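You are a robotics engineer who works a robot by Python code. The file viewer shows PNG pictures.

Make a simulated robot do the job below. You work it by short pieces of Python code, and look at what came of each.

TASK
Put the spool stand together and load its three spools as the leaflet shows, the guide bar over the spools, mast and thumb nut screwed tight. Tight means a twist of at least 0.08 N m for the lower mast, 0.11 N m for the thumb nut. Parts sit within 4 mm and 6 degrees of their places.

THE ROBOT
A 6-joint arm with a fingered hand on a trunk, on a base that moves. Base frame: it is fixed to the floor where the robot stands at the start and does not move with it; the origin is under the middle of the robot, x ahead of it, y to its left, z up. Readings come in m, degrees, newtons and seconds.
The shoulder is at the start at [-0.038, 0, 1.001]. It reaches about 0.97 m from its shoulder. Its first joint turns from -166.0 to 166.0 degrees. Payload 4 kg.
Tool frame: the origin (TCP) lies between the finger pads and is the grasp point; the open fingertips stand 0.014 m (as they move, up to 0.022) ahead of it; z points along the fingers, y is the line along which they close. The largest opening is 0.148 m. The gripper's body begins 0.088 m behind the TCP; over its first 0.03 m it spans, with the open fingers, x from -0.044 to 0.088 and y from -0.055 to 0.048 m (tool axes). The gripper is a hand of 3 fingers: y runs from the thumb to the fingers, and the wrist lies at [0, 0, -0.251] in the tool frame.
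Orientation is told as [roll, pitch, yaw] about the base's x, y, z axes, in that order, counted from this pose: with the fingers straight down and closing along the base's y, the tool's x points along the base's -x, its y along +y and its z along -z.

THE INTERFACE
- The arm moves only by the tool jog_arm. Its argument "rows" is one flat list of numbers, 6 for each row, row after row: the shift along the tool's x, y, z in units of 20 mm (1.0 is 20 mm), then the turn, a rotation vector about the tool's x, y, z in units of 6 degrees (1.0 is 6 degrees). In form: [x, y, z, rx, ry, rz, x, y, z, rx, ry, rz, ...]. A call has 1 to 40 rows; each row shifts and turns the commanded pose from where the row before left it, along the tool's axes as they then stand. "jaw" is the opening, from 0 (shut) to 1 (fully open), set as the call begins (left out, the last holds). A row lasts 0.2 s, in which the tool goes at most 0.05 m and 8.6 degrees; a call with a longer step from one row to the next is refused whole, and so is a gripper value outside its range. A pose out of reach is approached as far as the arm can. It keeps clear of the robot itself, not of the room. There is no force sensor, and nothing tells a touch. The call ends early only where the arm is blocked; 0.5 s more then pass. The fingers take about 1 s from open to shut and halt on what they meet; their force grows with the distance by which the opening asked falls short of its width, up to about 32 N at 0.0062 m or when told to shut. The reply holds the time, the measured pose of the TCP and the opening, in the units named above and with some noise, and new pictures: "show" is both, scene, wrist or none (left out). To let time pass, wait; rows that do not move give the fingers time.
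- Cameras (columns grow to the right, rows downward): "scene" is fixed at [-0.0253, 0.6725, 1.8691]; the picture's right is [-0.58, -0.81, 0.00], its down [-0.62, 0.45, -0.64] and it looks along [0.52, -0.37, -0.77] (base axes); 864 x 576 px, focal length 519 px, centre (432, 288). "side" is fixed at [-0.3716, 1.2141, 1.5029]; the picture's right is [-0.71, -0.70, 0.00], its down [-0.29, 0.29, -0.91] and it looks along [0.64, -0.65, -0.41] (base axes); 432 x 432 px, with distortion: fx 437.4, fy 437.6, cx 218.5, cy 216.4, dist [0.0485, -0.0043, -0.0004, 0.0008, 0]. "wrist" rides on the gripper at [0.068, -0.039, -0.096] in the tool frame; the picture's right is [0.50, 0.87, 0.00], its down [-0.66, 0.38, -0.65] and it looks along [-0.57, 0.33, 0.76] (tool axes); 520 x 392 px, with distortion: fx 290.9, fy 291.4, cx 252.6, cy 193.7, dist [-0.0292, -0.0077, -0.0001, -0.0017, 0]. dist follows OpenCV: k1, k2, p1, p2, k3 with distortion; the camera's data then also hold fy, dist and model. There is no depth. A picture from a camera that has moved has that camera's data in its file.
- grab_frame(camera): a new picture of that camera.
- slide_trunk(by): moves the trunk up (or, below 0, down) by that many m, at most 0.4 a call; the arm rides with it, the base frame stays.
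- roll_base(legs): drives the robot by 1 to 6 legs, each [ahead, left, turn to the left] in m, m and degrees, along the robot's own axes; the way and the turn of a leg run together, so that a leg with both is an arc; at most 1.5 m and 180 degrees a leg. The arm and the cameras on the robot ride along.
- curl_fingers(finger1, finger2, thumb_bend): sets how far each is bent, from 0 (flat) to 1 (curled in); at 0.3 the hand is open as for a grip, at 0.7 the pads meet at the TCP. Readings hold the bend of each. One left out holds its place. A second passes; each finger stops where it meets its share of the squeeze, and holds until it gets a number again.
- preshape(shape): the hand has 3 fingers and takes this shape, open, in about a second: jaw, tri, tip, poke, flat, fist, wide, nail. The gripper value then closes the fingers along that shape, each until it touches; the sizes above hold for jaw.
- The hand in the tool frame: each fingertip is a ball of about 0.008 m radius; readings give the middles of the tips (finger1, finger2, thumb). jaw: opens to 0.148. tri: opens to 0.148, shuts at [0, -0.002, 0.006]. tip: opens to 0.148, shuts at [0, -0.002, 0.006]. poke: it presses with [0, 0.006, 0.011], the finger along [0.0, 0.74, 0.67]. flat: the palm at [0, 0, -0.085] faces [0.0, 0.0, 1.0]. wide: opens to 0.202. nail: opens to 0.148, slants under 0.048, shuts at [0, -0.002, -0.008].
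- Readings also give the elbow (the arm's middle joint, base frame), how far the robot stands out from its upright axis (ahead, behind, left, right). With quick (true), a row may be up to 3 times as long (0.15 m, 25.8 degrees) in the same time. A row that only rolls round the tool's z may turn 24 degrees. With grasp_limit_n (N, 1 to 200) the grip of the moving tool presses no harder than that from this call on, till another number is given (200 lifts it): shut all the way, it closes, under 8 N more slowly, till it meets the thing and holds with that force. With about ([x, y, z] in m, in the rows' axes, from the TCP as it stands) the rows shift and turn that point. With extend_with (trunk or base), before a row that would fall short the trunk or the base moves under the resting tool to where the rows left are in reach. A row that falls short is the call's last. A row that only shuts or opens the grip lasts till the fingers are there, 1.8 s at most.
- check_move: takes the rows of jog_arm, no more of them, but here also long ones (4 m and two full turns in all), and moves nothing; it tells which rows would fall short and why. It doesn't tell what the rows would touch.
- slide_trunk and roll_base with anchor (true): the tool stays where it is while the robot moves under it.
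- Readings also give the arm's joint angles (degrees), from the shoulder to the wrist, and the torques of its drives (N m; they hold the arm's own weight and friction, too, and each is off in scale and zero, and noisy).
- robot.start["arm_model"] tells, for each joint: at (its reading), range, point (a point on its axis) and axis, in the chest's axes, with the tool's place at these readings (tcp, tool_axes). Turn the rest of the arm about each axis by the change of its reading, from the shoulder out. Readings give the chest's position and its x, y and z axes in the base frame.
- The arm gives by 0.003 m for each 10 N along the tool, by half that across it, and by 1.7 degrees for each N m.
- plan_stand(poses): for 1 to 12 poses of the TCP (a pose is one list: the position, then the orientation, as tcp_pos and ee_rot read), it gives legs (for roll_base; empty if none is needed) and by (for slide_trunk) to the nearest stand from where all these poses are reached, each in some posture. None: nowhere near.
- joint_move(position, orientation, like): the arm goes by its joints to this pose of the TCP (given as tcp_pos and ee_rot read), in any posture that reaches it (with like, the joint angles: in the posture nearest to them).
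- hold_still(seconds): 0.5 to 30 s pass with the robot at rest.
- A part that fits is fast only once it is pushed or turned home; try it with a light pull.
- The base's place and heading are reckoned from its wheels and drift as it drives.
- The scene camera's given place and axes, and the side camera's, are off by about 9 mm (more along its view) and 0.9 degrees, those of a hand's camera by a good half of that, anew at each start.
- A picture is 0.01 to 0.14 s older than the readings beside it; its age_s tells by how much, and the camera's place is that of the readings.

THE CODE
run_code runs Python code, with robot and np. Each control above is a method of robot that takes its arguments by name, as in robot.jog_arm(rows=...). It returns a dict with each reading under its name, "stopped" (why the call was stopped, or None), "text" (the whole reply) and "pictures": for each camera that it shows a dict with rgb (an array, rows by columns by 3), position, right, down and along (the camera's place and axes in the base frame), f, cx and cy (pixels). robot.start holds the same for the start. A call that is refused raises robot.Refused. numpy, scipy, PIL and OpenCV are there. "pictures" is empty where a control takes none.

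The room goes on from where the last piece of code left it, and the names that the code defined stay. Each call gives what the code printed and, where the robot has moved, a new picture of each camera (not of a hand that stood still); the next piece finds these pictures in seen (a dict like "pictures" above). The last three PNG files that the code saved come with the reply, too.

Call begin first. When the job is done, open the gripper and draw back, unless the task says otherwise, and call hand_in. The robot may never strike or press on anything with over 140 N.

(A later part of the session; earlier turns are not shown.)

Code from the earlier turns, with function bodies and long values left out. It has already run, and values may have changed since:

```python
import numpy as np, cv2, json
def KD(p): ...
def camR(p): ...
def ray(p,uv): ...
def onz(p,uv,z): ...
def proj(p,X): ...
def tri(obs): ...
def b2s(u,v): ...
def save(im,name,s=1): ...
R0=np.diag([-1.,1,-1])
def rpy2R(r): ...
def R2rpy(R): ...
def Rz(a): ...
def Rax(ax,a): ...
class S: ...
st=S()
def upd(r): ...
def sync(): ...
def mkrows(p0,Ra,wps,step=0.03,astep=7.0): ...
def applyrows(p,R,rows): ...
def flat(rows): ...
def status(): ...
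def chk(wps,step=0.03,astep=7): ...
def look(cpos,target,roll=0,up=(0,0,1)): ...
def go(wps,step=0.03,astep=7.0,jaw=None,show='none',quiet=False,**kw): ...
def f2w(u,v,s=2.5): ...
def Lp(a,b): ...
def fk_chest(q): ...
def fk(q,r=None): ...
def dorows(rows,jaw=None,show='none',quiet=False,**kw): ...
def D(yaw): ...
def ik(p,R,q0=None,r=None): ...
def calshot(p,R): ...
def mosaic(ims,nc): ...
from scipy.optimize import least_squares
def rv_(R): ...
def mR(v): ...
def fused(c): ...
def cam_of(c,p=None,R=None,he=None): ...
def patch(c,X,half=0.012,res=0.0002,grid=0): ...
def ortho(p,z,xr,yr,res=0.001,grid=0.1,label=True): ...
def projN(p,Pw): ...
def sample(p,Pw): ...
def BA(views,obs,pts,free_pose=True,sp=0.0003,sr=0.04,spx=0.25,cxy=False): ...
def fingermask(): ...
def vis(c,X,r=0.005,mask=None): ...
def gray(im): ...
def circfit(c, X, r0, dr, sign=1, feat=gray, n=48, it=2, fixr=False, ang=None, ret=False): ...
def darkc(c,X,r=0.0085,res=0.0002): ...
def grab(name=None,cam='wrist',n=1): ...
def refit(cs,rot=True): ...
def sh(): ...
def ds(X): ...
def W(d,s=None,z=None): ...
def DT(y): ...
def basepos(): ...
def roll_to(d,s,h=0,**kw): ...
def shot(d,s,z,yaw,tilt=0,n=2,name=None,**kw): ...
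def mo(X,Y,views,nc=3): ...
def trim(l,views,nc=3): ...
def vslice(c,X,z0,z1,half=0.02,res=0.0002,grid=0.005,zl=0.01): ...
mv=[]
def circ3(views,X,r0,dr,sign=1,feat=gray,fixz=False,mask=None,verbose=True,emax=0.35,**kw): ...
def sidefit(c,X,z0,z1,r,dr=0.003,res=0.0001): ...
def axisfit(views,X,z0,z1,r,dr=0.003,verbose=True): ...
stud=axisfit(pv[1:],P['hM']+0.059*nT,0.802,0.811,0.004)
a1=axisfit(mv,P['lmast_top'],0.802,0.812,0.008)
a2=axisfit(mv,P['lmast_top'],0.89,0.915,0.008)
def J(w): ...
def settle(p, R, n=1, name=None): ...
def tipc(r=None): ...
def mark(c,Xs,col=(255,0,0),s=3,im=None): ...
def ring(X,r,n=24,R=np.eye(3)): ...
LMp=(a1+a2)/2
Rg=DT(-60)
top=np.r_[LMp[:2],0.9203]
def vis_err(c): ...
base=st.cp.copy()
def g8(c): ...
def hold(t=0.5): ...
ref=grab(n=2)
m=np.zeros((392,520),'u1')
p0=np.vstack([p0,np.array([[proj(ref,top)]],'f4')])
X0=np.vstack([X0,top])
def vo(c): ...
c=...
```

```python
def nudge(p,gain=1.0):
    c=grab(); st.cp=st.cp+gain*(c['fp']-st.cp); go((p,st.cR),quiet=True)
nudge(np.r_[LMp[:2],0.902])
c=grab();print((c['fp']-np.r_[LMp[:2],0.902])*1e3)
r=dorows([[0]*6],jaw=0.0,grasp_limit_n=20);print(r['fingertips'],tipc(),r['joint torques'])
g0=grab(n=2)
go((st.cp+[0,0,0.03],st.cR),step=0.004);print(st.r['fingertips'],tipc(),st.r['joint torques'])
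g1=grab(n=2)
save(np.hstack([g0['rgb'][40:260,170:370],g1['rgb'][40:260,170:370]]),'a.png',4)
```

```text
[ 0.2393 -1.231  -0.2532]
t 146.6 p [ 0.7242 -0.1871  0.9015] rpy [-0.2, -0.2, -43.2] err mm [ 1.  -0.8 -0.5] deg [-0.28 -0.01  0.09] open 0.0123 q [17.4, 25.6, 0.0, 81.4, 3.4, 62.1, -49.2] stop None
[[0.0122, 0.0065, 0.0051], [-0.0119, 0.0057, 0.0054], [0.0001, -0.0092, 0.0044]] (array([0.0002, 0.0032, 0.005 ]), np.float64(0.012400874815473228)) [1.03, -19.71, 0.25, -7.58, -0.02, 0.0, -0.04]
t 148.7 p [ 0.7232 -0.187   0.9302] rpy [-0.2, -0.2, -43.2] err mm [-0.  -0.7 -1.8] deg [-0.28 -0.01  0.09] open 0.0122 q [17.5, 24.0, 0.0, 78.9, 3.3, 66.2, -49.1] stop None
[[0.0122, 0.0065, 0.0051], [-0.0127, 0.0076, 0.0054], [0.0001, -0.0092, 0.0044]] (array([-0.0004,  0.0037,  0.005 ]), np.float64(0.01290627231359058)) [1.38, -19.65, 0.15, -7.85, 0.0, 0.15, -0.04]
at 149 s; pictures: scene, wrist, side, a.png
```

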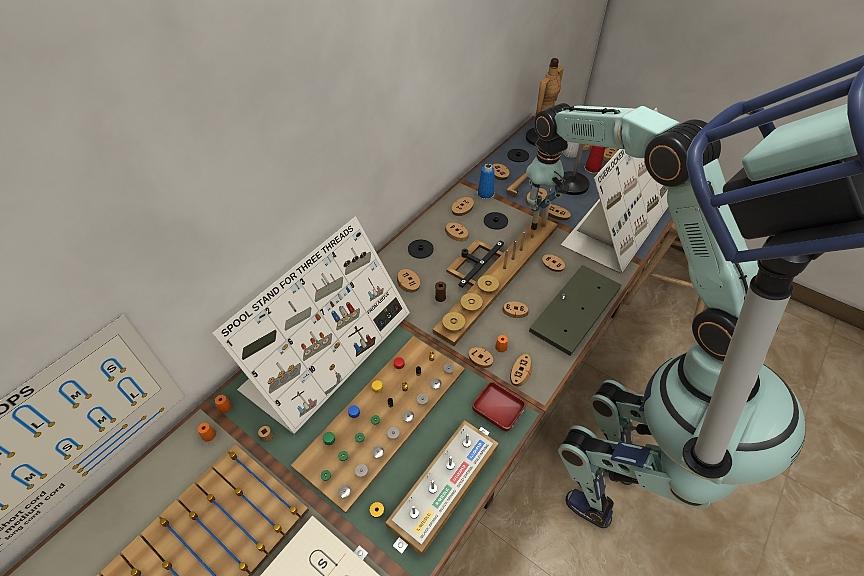

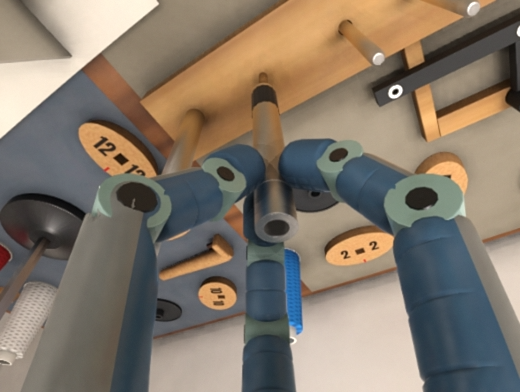

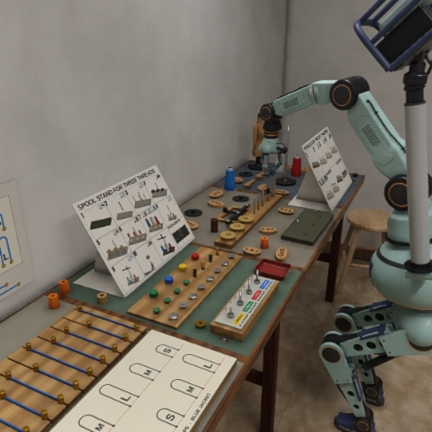

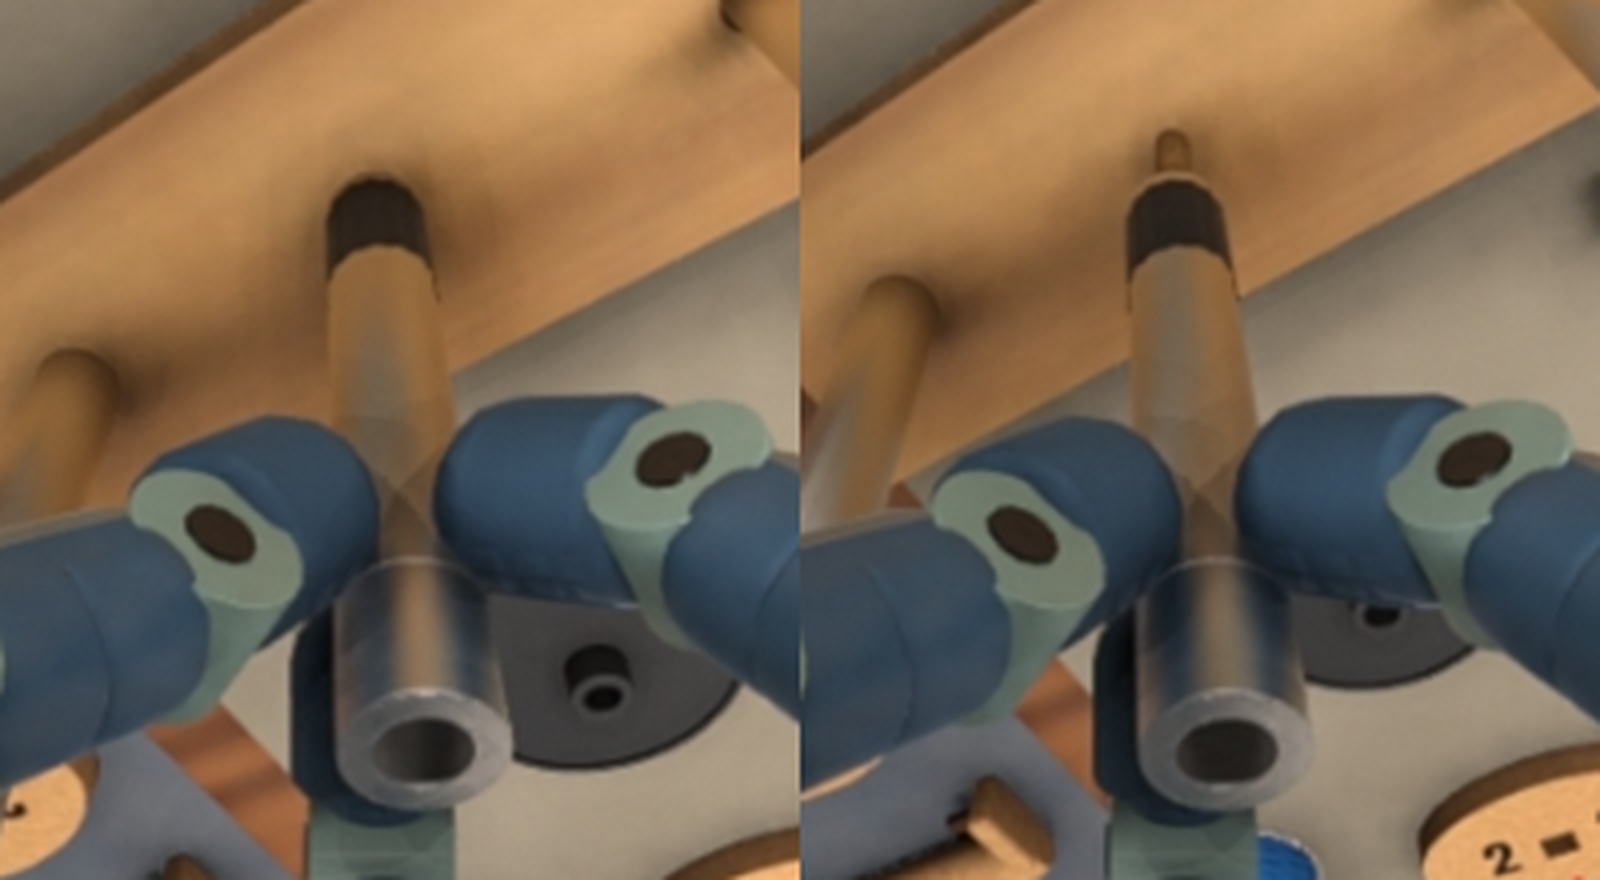

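```python
go((st.cp-[0,0,0.029],st.cR),step=0.004)
r=dorows([[0]*6],jaw=J(0.04))
g2=grab(n=2)
go((st.cp+[0,0,0.08],st.cR))
r=upd(robot.preshape(shape='tri'));print(r['text'])
for w in (0.04,0.016,0.008,0.04):
    r=dorows([[0]*6],jaw=J(w),quiet=True);print(r['opening'],r['fingertips'],tipc())
x=grab(n=2);a3=axisfit(mv[:0]+[g2],LMp,0.89,0.915,0.008)
save(mark(g2,ring(np.r_[LMp[:2],0.9203],0.008),s=2),'a.png')
```

```text
t 150.5 p [ 0.7224 -0.1878  0.901 ] rpy [-0.2, -0.2, -43.2] err mm [-0.8 -1.5 -2. ] deg [-0.28 -0.01  0.09] open 0.0122 q [17.3, 25.6, 0.0, 81.2, 3.4, 62.3, -49.1] stop None
t 151.7 p [ 0.7223 -0.1878  0.9015] rpy [-0.2, -0.2, -43.2] err mm [-0.9 -1.5 -1.5] deg [-0.28 -0.01  0.09] open 0.0416 q [17.3, 25.6, 0.0, 81.2, 3.4, 62.3, -49.1] stop None
t 152.8 p [ 0.7237 -0.1867  0.9817] rpy [-0.1, -0.2, -43.3] err mm [ 0.5 -0.4 -1.3] deg [-0.21 -0.08 -0.01] open 0.0416 q [17.8, 21.9, 0.0, 73.9, 3.3, 73.3, -49.0] stop None
t: 153.7
tcp_pos: [0.7235, -0.1866, 0.9818]
ee_rot: [-0.2, -0.2, -43.2]
opening: 0.1406
shape: tri
bend: [0.3, 0.31, 0.32]
fingertips: [[0.0701, 0.0414, 0.0057], [-0.0691, 0.0401, 0.0057], [0.0003, -0.0824, 0.0052]]
joint angles: [17.8, 21.9, 0.0, 73.9, 3.3, 73.4, -49.0]
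joint torques: [0.83, -18.81, 0.19, -7.52, 0.0, 0.05, -0.01]
elbow: [0.3797, -0.1716, 1.2964]
trunk travel left (down, up): [-0.15, 0.167]
robot x, y, heading: [0.1842, -0.1761, 16.1]
stands out: [0.598, 0.316, 0.344, 0.26]
chest position: [0.1184, -0.1938, 1.0069]
chest axes: [[0.9417, 0.2734, -0.1961], [-0.2789, 0.9603, 0.0], [0.1884, 0.0547, 0.9806]]
0.0355 [[0.0159, 0.0076, 0.0021], [-0.0146, 0.0082, 0.0023], [0.0001, -0.022, 0.0044]] (array([ 0.0004, -0.0032,  0.0029]), np.float64(0.018842386344227358))
0.0156 [[0.0109, 0.0067, 0.0053], [-0.0115, 0.0057, 0.0047], [-0.0001, -0.0146, 0.0051]] (array([ 0.    , -0.0012,  0.005 ]), np.float64(0.013424221821107578))
0.0099 [[0.0057, 0.003, 0.0038], [-0.0058, 0.0025, 0.003], [0.0002, -0.0076, 0.0027]] (array([ 0.0001, -0.0008,  0.0032]), np.float64(0.00677663609489235))
0.0404 [[0.024, 0.0142, 0.0057], [-0.0237, 0.0133, 0.0063], [0.0006, -0.0275, 0.0062]] (array([0.0004, 0.    , 0.0061]), np.float64(0.027523306400269756))
axis [0.6387 0.3872 0.9203] res [0.] r [7.6]
at 160 s; pictures: scene, wrist, side, a.png
```

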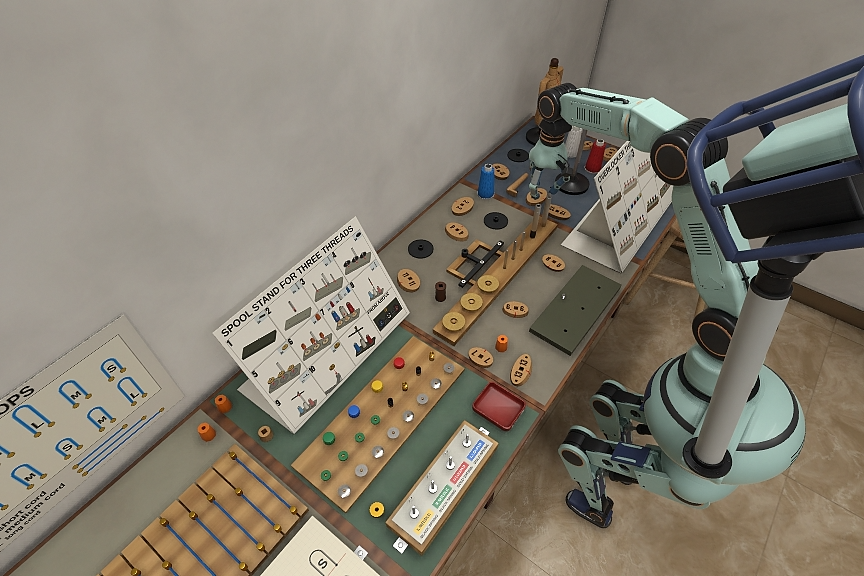

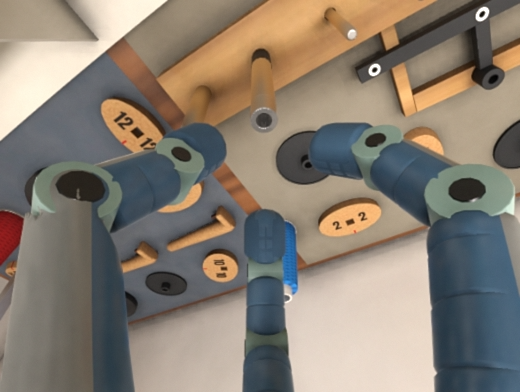

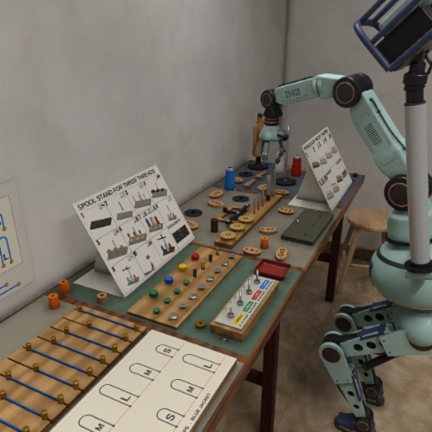

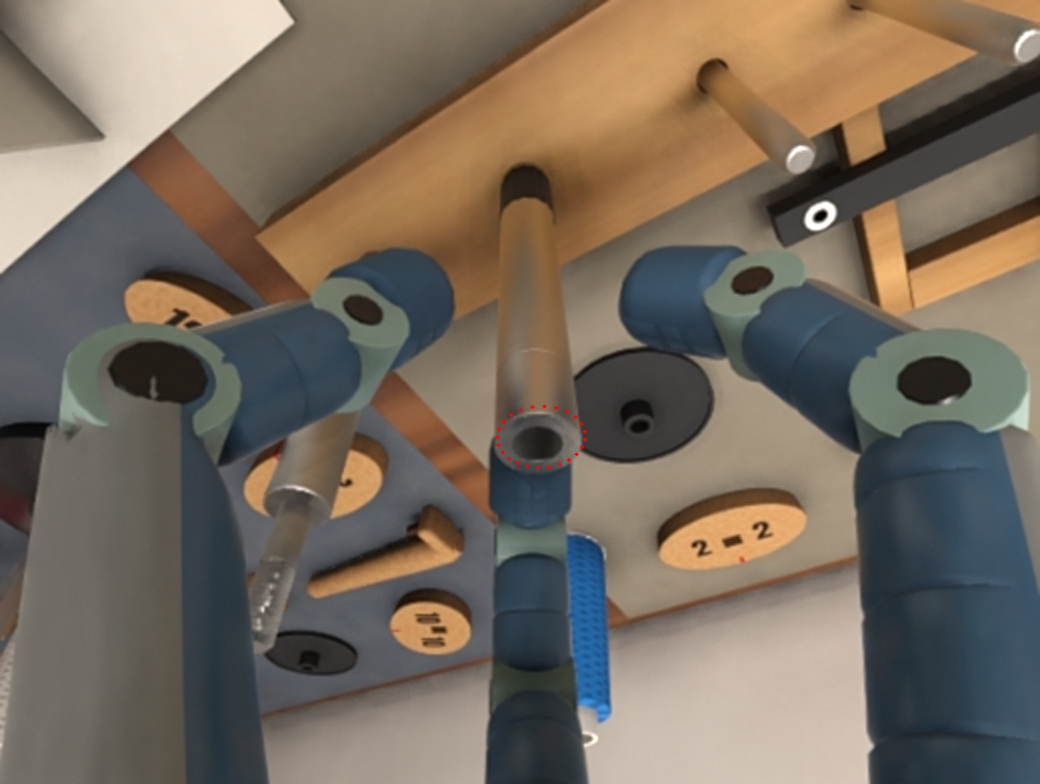

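```python
Y1,_=circ3([x,g2],top,0.0045,0.002,fixz=True)
LMp=Y1.copy()
Z6=[[0]*6]
go((np.r_[LMp[:2],0.93],Rg),quiet=True);nudge(np.r_[LMp[:2],0.902],0.7)
c=grab();print((c['fp']-np.r_[LMp[:2],0.902])*1e3)
def intool(c,X): return c['fR'].T@(np.array(X)-c['fp'])
Y,_,_=circfit(c,LMp,0.0045,0.002);print('top in tool',intool(c,Y)*1e3)
r=dorows(Z6*3,jaw=0.0,grasp_limit_n=20);print(r['fingertips'],tipc(),r['joint torques'])
g0=grab(n=2)
Y,_,_=circfit(g0,LMp,0.0045,0.003,it=4);print('top in tool',intool(g0,Y)*1e3)
save(np.hstack([c['rgb'][40:260,170:370],g0['rgb'][40:260,170:370]]),'a.png',4)
```

```text
circ [0.64   0.3872 0.9203] r [4.57 4.55] res [0.46 0.46]
[ 1.3134 -0.5199 -0.172 ]
top in tool [  0.2145   0.2304 -18.474 ]
t 163.1 p [ 0.7258 -0.1867  0.9006] rpy [-0.2, -0.2, -43.2] err mm [ 1.5  0.1 -1.4] deg [-0.28 -0.01  0.09] open 0.0121 q [17.3, 25.9, 0.0, 81.0, 3.4, 62.3, -49.2] stop None
[[0.0116, 0.0072, 0.0053], [-0.012, 0.0074, 0.0048], [-0.0003, -0.0113, 0.0049]] (array([-0.0002,  0.0017,  0.005 ]), np.float64(0.013043371240295273)) [1.06, -19.76, 0.16, -7.55, 0.0, 0.08, -0.02]
top in tool [ -1.0708   4.0654 -19.1779]
at 163 s; pictures: scene, wrist, side, a.png
```

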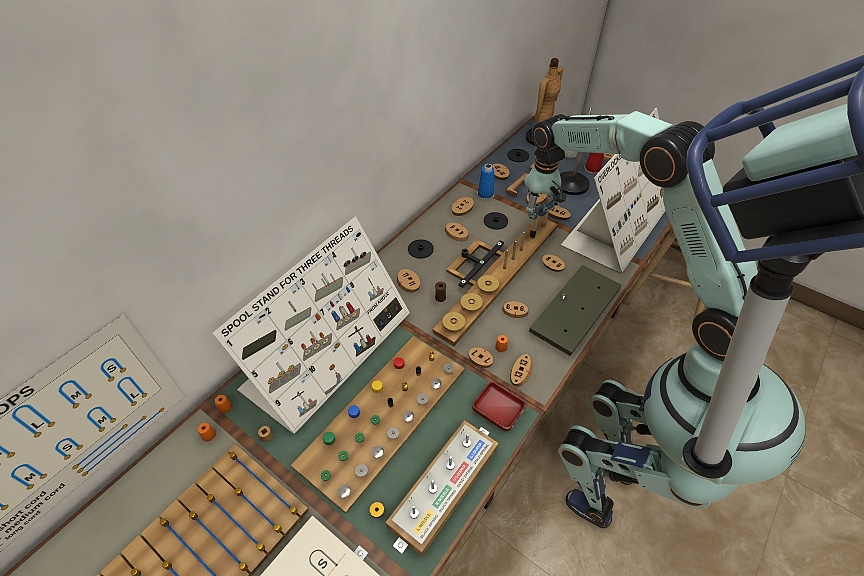

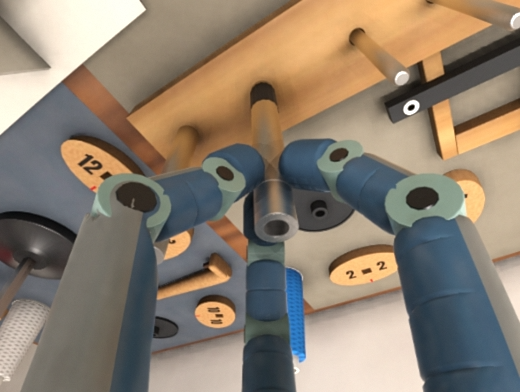

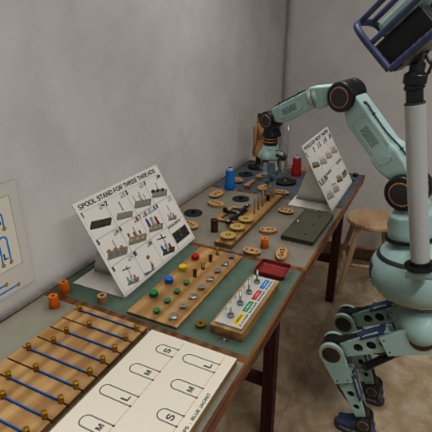

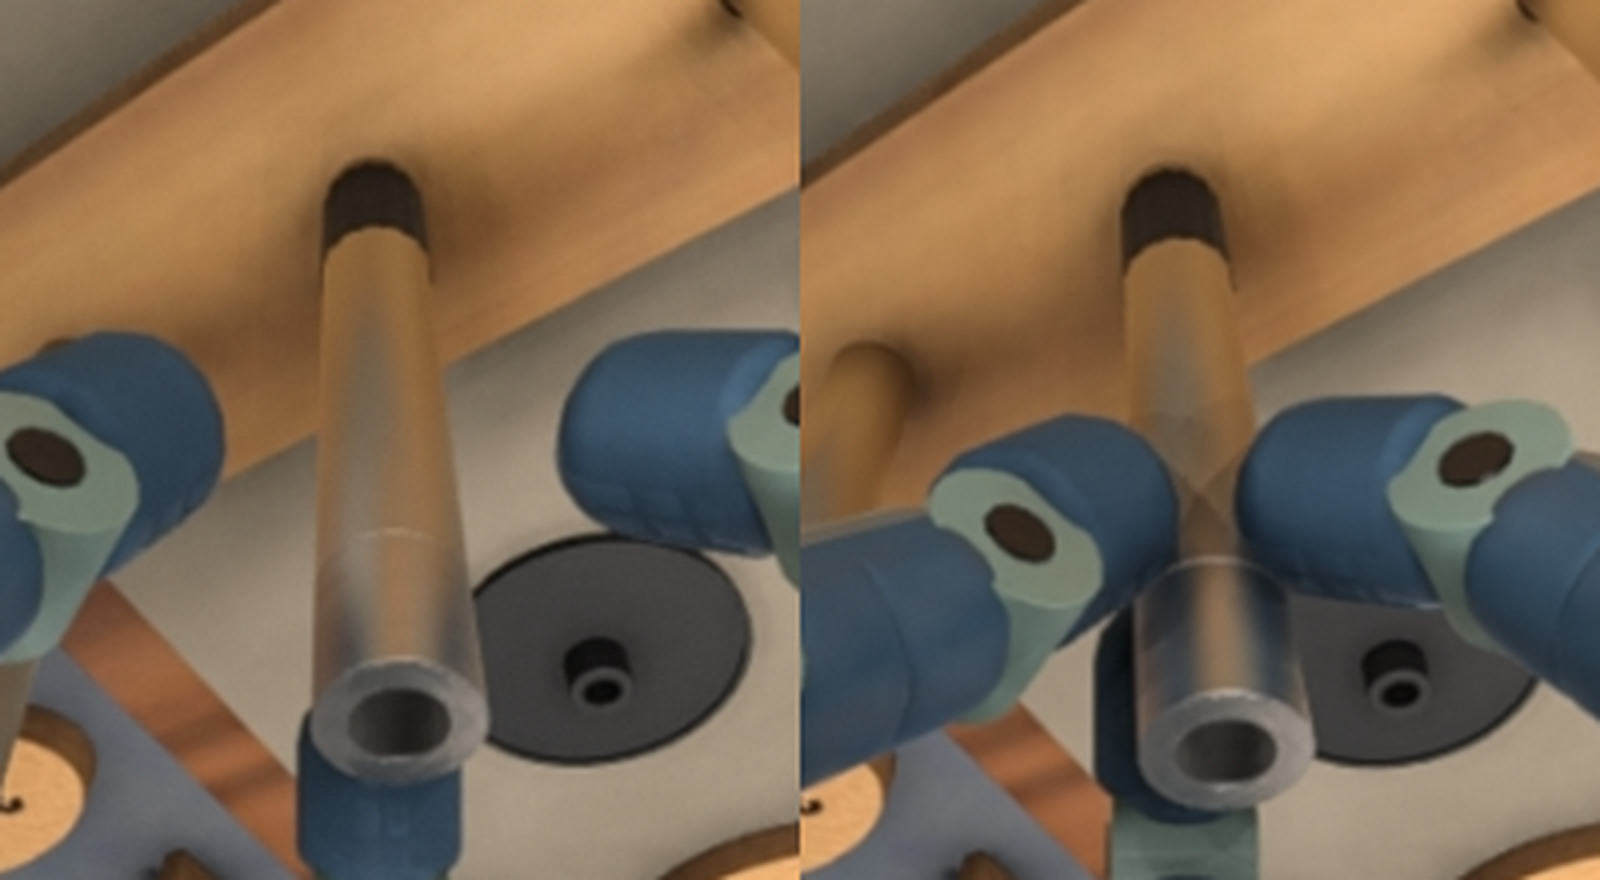

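```python
r=dorows(Z6*3,jaw=J(0.036))
c=grab();Y,_,_=circfit(c,LMp,0.0045,0.002,it=3);print('top in tool',intool(c,Y)*1e3)
GC=np.array([0,0.0030,0])
e=intool(c,Y)-GC;e[2]=0
go((st.cp+st.cR@e,st.cR))
c=grab();Y,_,_=circfit(c,LMp,0.0045,0.002,it=3);print('top in tool',intool(c,Y)*1e3)
r=dorows(Z6*3,jaw=0.0,grasp_limit_n=20);print(r['fingertips'],tipc(),r['joint torques'])
g0=grab(n=3)
Y,_,_=circfit(g0,LMp,0.0045,0.003,it=4);print('top in tool',intool(g0,Y)*1e3)
im=mark(g0,np.vstack([ring(LMp,0.008),ring(LMp-[0,0,0.12],0.008)]),s=4)
save(np.hstack([mark(c,np.vstack([ring(LMp,0.008),ring(LMp-[0,0,0.12],0.008)]),s=4)[160:1040,680:1480],im[160:1040,680:1480]]),'a.png')
```

```text
t 164.5 p [ 0.7258 -0.1867  0.901 ] rpy [-0.2, -0.2, -43.2] err mm [ 1.5  0.1 -1. ] deg [-0.28 -0.01  0.09] open 0.0369 q [17.3, 25.8, 0.0, 81.0, 3.4, 62.3, -49.2] stop None
top in tool [  0.1888   1.0899 -18.5328]
t 165.1 p [ 0.7235 -0.1885  0.9019] rpy [-0.2, -0.2, -43.2] err mm [ 0.6 -0.4 -0.1] deg [-0.28 -0.01  0.09] open 0.0369 q [17.5, 25.7, 0.0, 81.3, 3.5, 62.2, -49.4] stop None
top in tool [  0.5649   3.0899 -18.7642]
t 167.1 p [ 0.7237 -0.1882  0.9018] rpy [-0.1, -0.2, -43.2] err mm [ 0.8 -0.1 -0.2] deg [-0.21 -0.08  0.09] open 0.0106 q [17.5, 25.7, 0.0, 81.3, 3.5, 62.2, -49.4] stop None
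[[0.0122, 0.0054, 0.0059], [-0.0111, 0.0062, 0.0056], [-0.0004, -0.0106, 0.0053]] (array([0.0004, 0.0017, 0.0056]), np.float64(0.012349945385272695)) [1.18, -20.25, 0.32, -7.41, -0.08, 0.11, -0.06]
top in tool [ -0.939    2.6651 -18.8324]
at 167 s; pictures: scene, wrist, side, a.png
```

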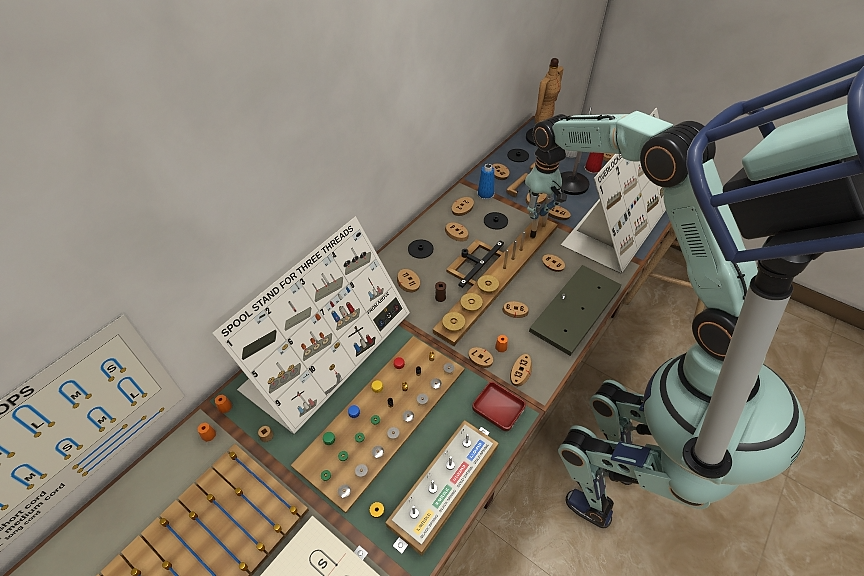

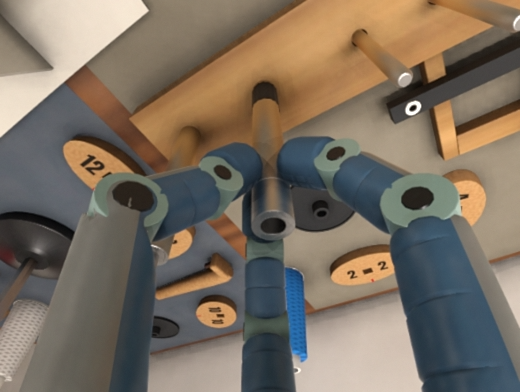

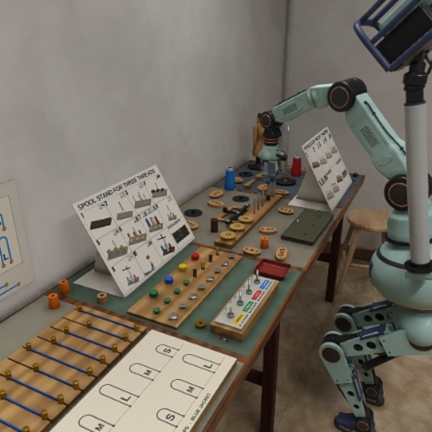

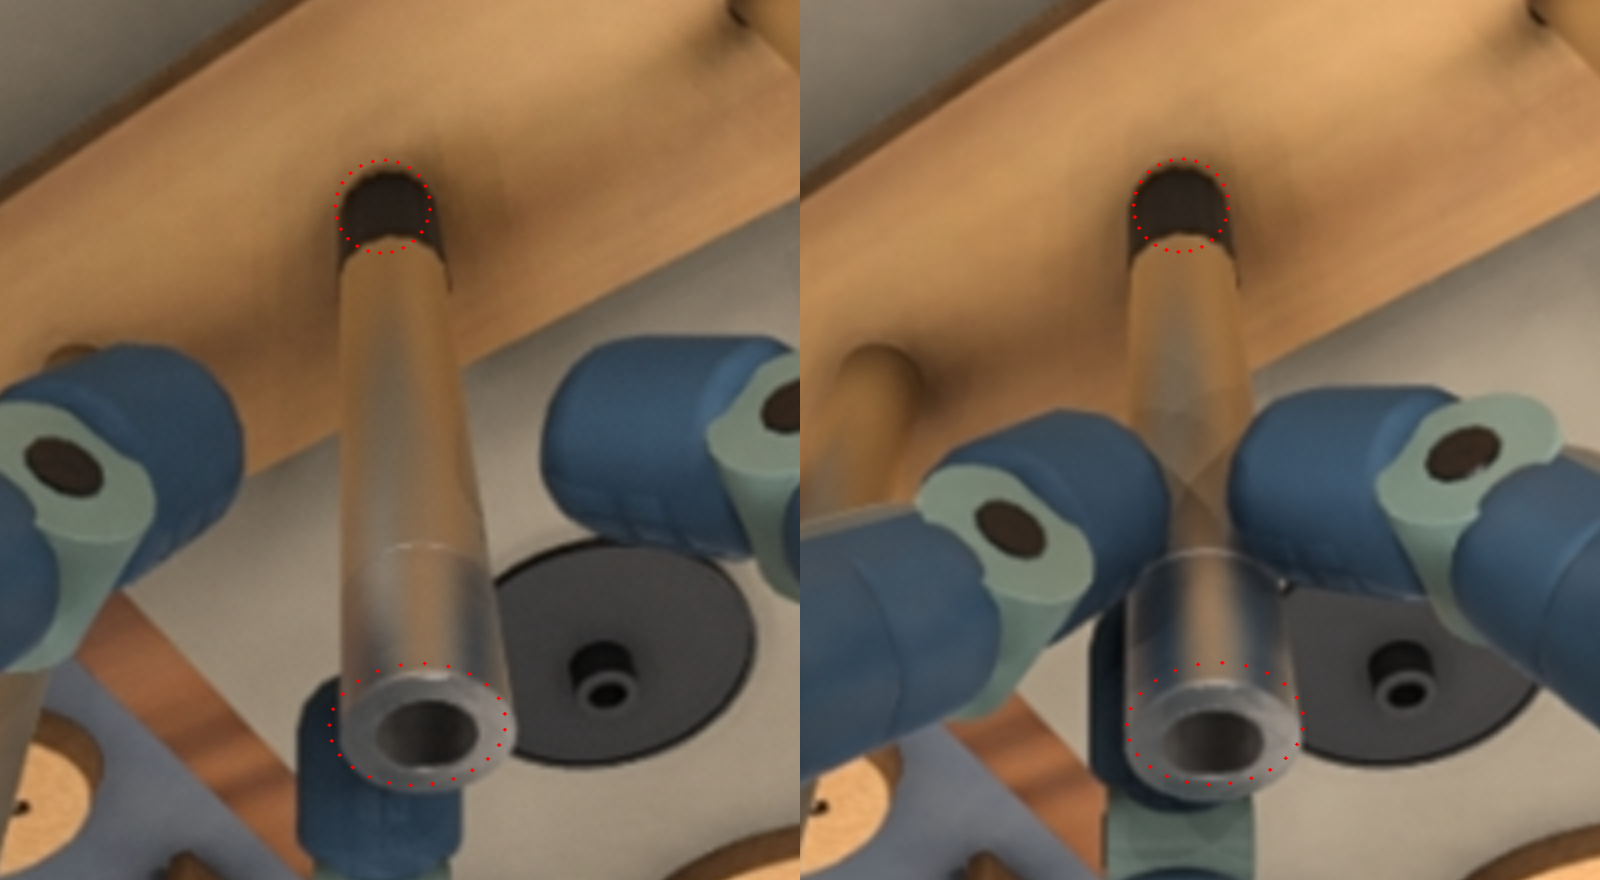

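```python
def hv(c): return cam_of(c,np.zeros(3),R0)   # view in the hand's own frame, z up
go((st.cp+[0,0,0.04],st.cR),step=0.005,quiet=True)
go((st.cp+[0,0,0.06],st.cR))
g1=grab(n=3)
Rs=DT(-30)
go([(W(0.55,0.28,1.0),Rs),(np.r_[stud[:2],0.97],Rs),(np.r_[stud[:2],0.952],Rs)])
hold();g2=grab(n=3)
zt=0.9203-0.9015;zb=zt-0.120
for g in (g1,g2):
    h=hv(g);print(circfit(h,[0,0.003,zt],0.0045,0.003,it=4)); print(circfit(h,[0,0.003,zb+0.02],0.008,0.003,sign=-1,it=4,ang=(120,300),fixr=True))
save(np.hstack([mark(hv(g),np.vstack([ring([0,0.003,zt],0.008),ring([0,0.003,zb],0.008)]),s=5)[200:1300,850:1750] for g in (g1,g2)]),'a.png')
```

```text
t 169.9 p [ 0.7223 -0.1881  0.9998] rpy [-0.2, -0.2, -43.3] err mm [-0.6 -0.  -2.2] deg [-0.28 -0.01 -0.01] open 0.0101 q [18.2, 21.2, 0.0, 71.8, 3.3, 76.1, -49.2] stop None
t 172.4 p [ 0.5039 -0.0957  0.9512] rpy [0.0, -0.2, -13.6] err mm [ 0.2  0.4 -0.8] deg [-0.05 -0.19 -0.31] open 0.01 q [2.3, -7.3, 0.0, 121.4, 0.4, 54.4, -62.7] stop None
(array([0.001 , 0.0035, 0.0188]), np.float64(0.004554233924650213), np.float64(0.08036742237519312))
(array([ 0.0026,  0.0023, -0.0812]), 0.008, np.float64(0.06756034932174984))
(array([0.0008, 0.0043, 0.0188]), np.float64(0.004532773843685398), np.float64(0.0746377436410918))
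(array([ 0.003 ,  0.0019, -0.0812]), 0.008, np.float64(0.09537951673868214))
at 173 s; pictures: scene, wrist, side, a.png
```

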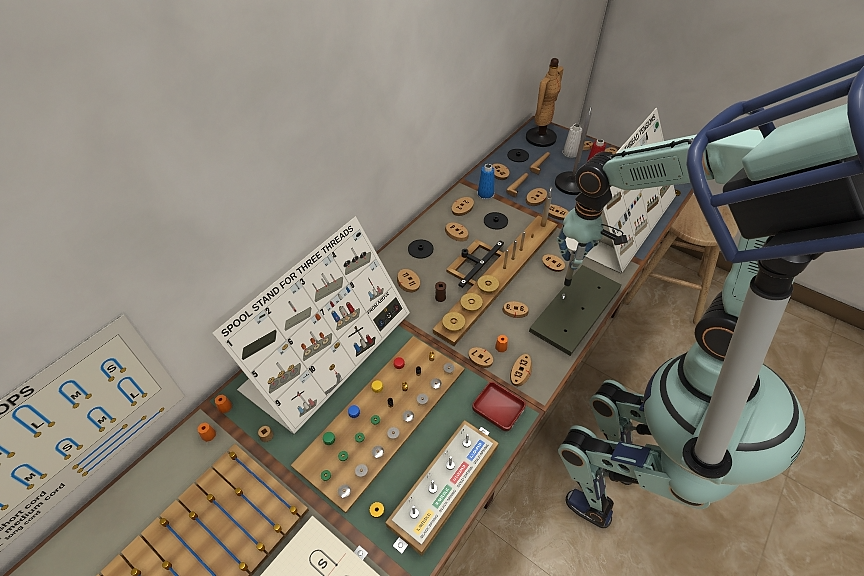

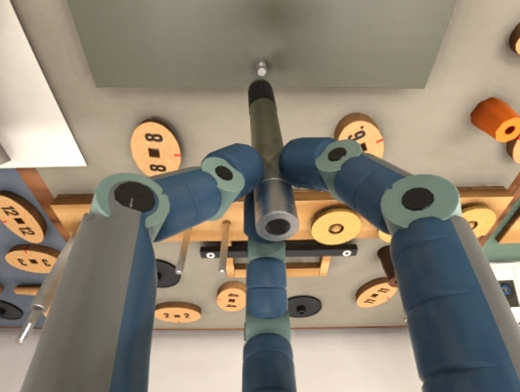

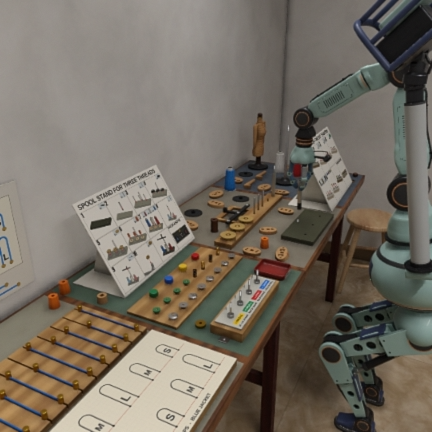

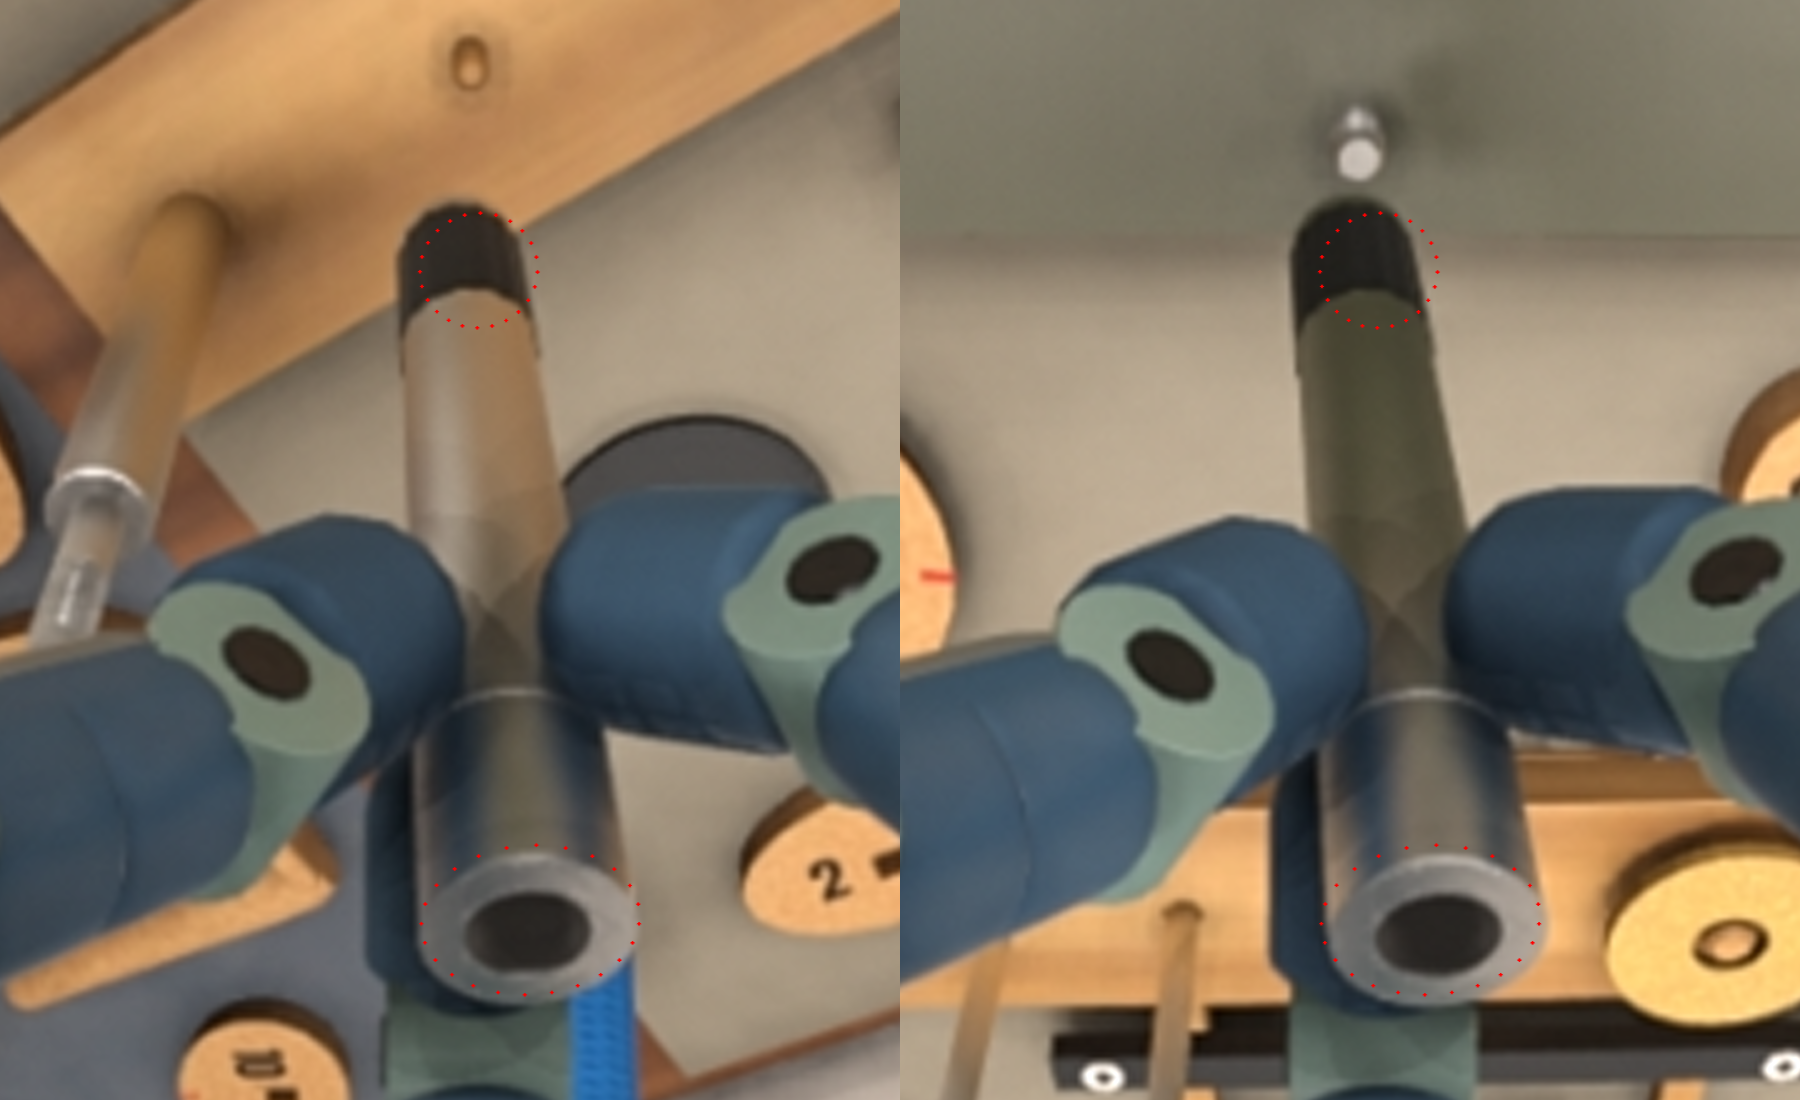

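```python
def nearang(c,X,w=80):
    v=c['position'][:2]-np.array(X)[:2];a=np.degrees(np.arctan2(v[1],v[0]));return (a-w,a+w)
def ring_z(c,X,r,dr,sign,w=70,**kw):
    # height at which a ring's near arc is centred on the known axis X
    X=np.array(X,float)
    for i in range(3):
        Y,_,e=circfit(c,X,r,dr,sign,ang=nearang(c,X,w),fixr=True,it=3,**kw)
        o=c['position'];v=Y-o;t=((X-o)[:2]@v[:2])/(v[:2]@v[:2]);X[2]=(o+t*v)[2]
    return X[2],e
for cc in mv:
    print(ring_z(cc,np.r_[a1[:2],0.8235],0.0082,0.003,-1),ring_z(cc,np.r_[a1[:2],0.803],0.0082,0.003,1))
def mastpose(g,zt=0.0197,h2=0.0235,h1=0.003,b0=(0.001,0.001)):
    h=hv(g);T,_,e0=circfit(h,[0,0.003,zt],0.0045,0.003,it=4)
    X=np.array([b0[0],b0[1],zt-0.12+h2]);S2,_,e2=circfit(h,X,0.0082,0.004,sign=-1,it=4,ang=nearang(h,X,80),fixr=True)
    X=np.r_[S2[:2],zt-0.12+h1];S1,_,e1=circfit(h,X,0.0082,0.003,sign=1,it=4,ang=nearang(h,X,90),fixr=True)
    print('top',np.round(T*1e3,2),'s2',np.round(S2*1e3,2),'s1',np.round(S1*1e3,2),np.round([e0,e2,e1],2))
    return T,S2,S1
for g in (g0,g1,g2): mastpose(g)
hold(3);g3=grab(n=3);mastpose(g3)
```

```text
(np.float64(0.8299963320809205), np.float64(0.1265135435505908)) (np.float64(0.803416377558716), np.float64(0.24666815189023758))
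(np.float64(0.8294389576846901), np.float64(0.10097173563566267)) (np.float64(0.8031156341237621), np.float64(0.15018479750326652))
(np.float64(0.8275575879462971), np.float64(0.0790467104231434)) (np.float64(0.8009678978608097), np.float64(0.1890220455509734))
(np.float64(0.8315042439267799), np.float64(0.07486525863753105)) (np.float64(0.8054877431007195), np.float64(0.11289652343184417))
top [ 0.17  2.12 19.7 ] s2 [  1.07   2.69 -76.8 ] s1 [ -1.25   1.09 -97.3 ] [0.11 0.09 0.08]
top [ 0.2   2.95 19.7 ] s2 [  1.31   1.48 -76.8 ] s1 [ -0.79  -0.54 -97.3 ] [0.08 0.08 0.08]
top [-0.03  3.75 19.7 ] s2 [  1.63   1.03 -76.8 ] s1 [ -0.88  -1.83 -97.3 ] [0.08 0.08 0.09]
top [-0.08  3.52 19.7 ] s2 [  1.63   1.33 -76.8 ] s1 [ -0.87  -1.33 -97.3 ] [0.06 0.1  0.1 ]
at 176 s; pictures: scene, wrist, side
```

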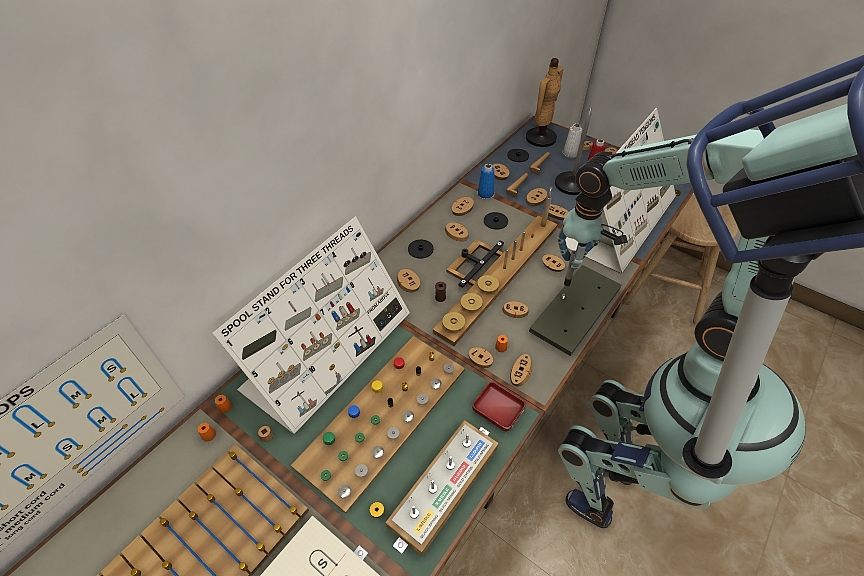

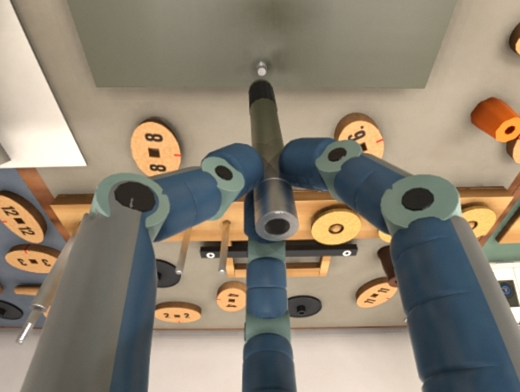

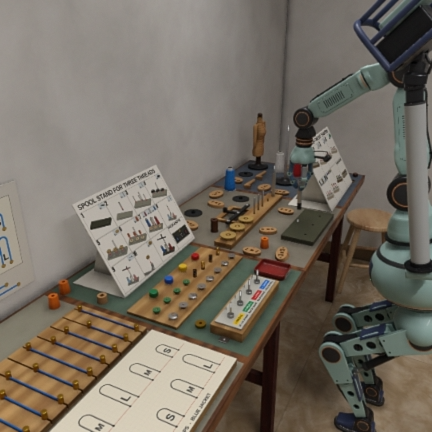

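```python
def h2t(v): return R0@np.array(v,float)     # hand frame (z up) -> tool frame
def place_pose(B,A,target,Ryaw):
    ax=Ryaw@h2t(np.array(A)-B);ax/=np.linalg.norm(ax)
    v=np.cross(ax,[0,0,1]);R=mR(v/max(np.linalg.norm(v),1e-12)*np.arcsin(np.linalg.norm(v)))@Ryaw
    return np.array(target)-R@h2t(B),R
def w_of(c,B): return c['fp']+c['fR']@h2t(B)
def mast_in(g):
    T,S2,S1=mastpose(g,h2=0.0293,b0=(0,0));B=T+(S1-T)*0.12/0.117;return T,B
studtop=np.r_[stud[:2],0.8137]
for it in range(3):
    T,B=mast_in(g3)
    Ys,_,e=circfit(g3,studtop,0.0031,0.002,-1,it=3)
    Bw=w_of(g3,B);print('foot',ds(Bw),'stud seen',ds(Ys),'diff mm',np.round((Bw-Ys)[:2]*1e3,2),'tilt',np.degrees((w_of(g3,T)-Bw)[:2]/0.12))
    if it==2: break
    st.cp=st.cp+0.7*(g3['fp']-st.cp+0.7*np.r_[(studtop-Ys)[:2],0])
    p,R=place_pose(B,T,studtop+[0,0,0.036],Rs)
    go((p,R));hold();g3=grab(n=3)
save(mark(g3,np.vstack([ring(Bw,0.008),ring(studtop,0.0031,12)]),s=5)[200:700,1050:1550],'a.png',2)
```

```text
top [-0.08  3.52 19.7 ] s2 [ -0.37  -0.01 -71.  ] s1 [ -0.87  -1.33 -97.3 ] [0.06 0.11 0.09]
foot [0.4539 0.238  0.8515] stud seen [0.4543 0.2365 0.8137] diff mm [ 0.06 -1.49] tilt [0.699  2.2386]
t 176.5 p [ 0.5044 -0.0989  0.9494] rpy [2.2, -0.5, -13.6] err mm [ 1.2 -0.1 -0.6] deg [-0.19 -0.07 -0.31] open 0.0099 q [4.2, -8.0, 0.0, 122.7, 3.1, 52.7, -66.1] stop None
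top [-0.1   3.44 19.7 ] s2 [ -0.43   0.05 -71.  ] s1 [ -0.99  -1.27 -97.3 ] [0.07 0.13 0.1 ]
foot [0.455  0.2379 0.8493] stud seen [0.4541 0.237  0.8137] diff mm [ 1.15 -0.64] tilt [0.0202 0.3338]
t 177.4 p [ 0.5041 -0.0989  0.9493] rpy [1.9, -0.5, -13.6] err mm [ 0.8 -0.2 -0.7] deg [-0.41  0.03 -0.31] open 0.0099 q [4.0, -8.0, 0.0, 122.8, 3.0, 52.6, -65.9] stop None
top [-0.11  3.43 19.7 ] s2 [ -0.43   0.03 -71.  ] s1 [ -1.    -1.26 -97.3 ] [0.08 0.11 0.09]
foot [0.4547 0.2376 0.8495] stud seen [0.4546 0.2374 0.8137] diff mm [ 0.11 -0.12] tilt [0.01   0.3214]
at 178 s; pictures: scene, wrist, side, a.png
```

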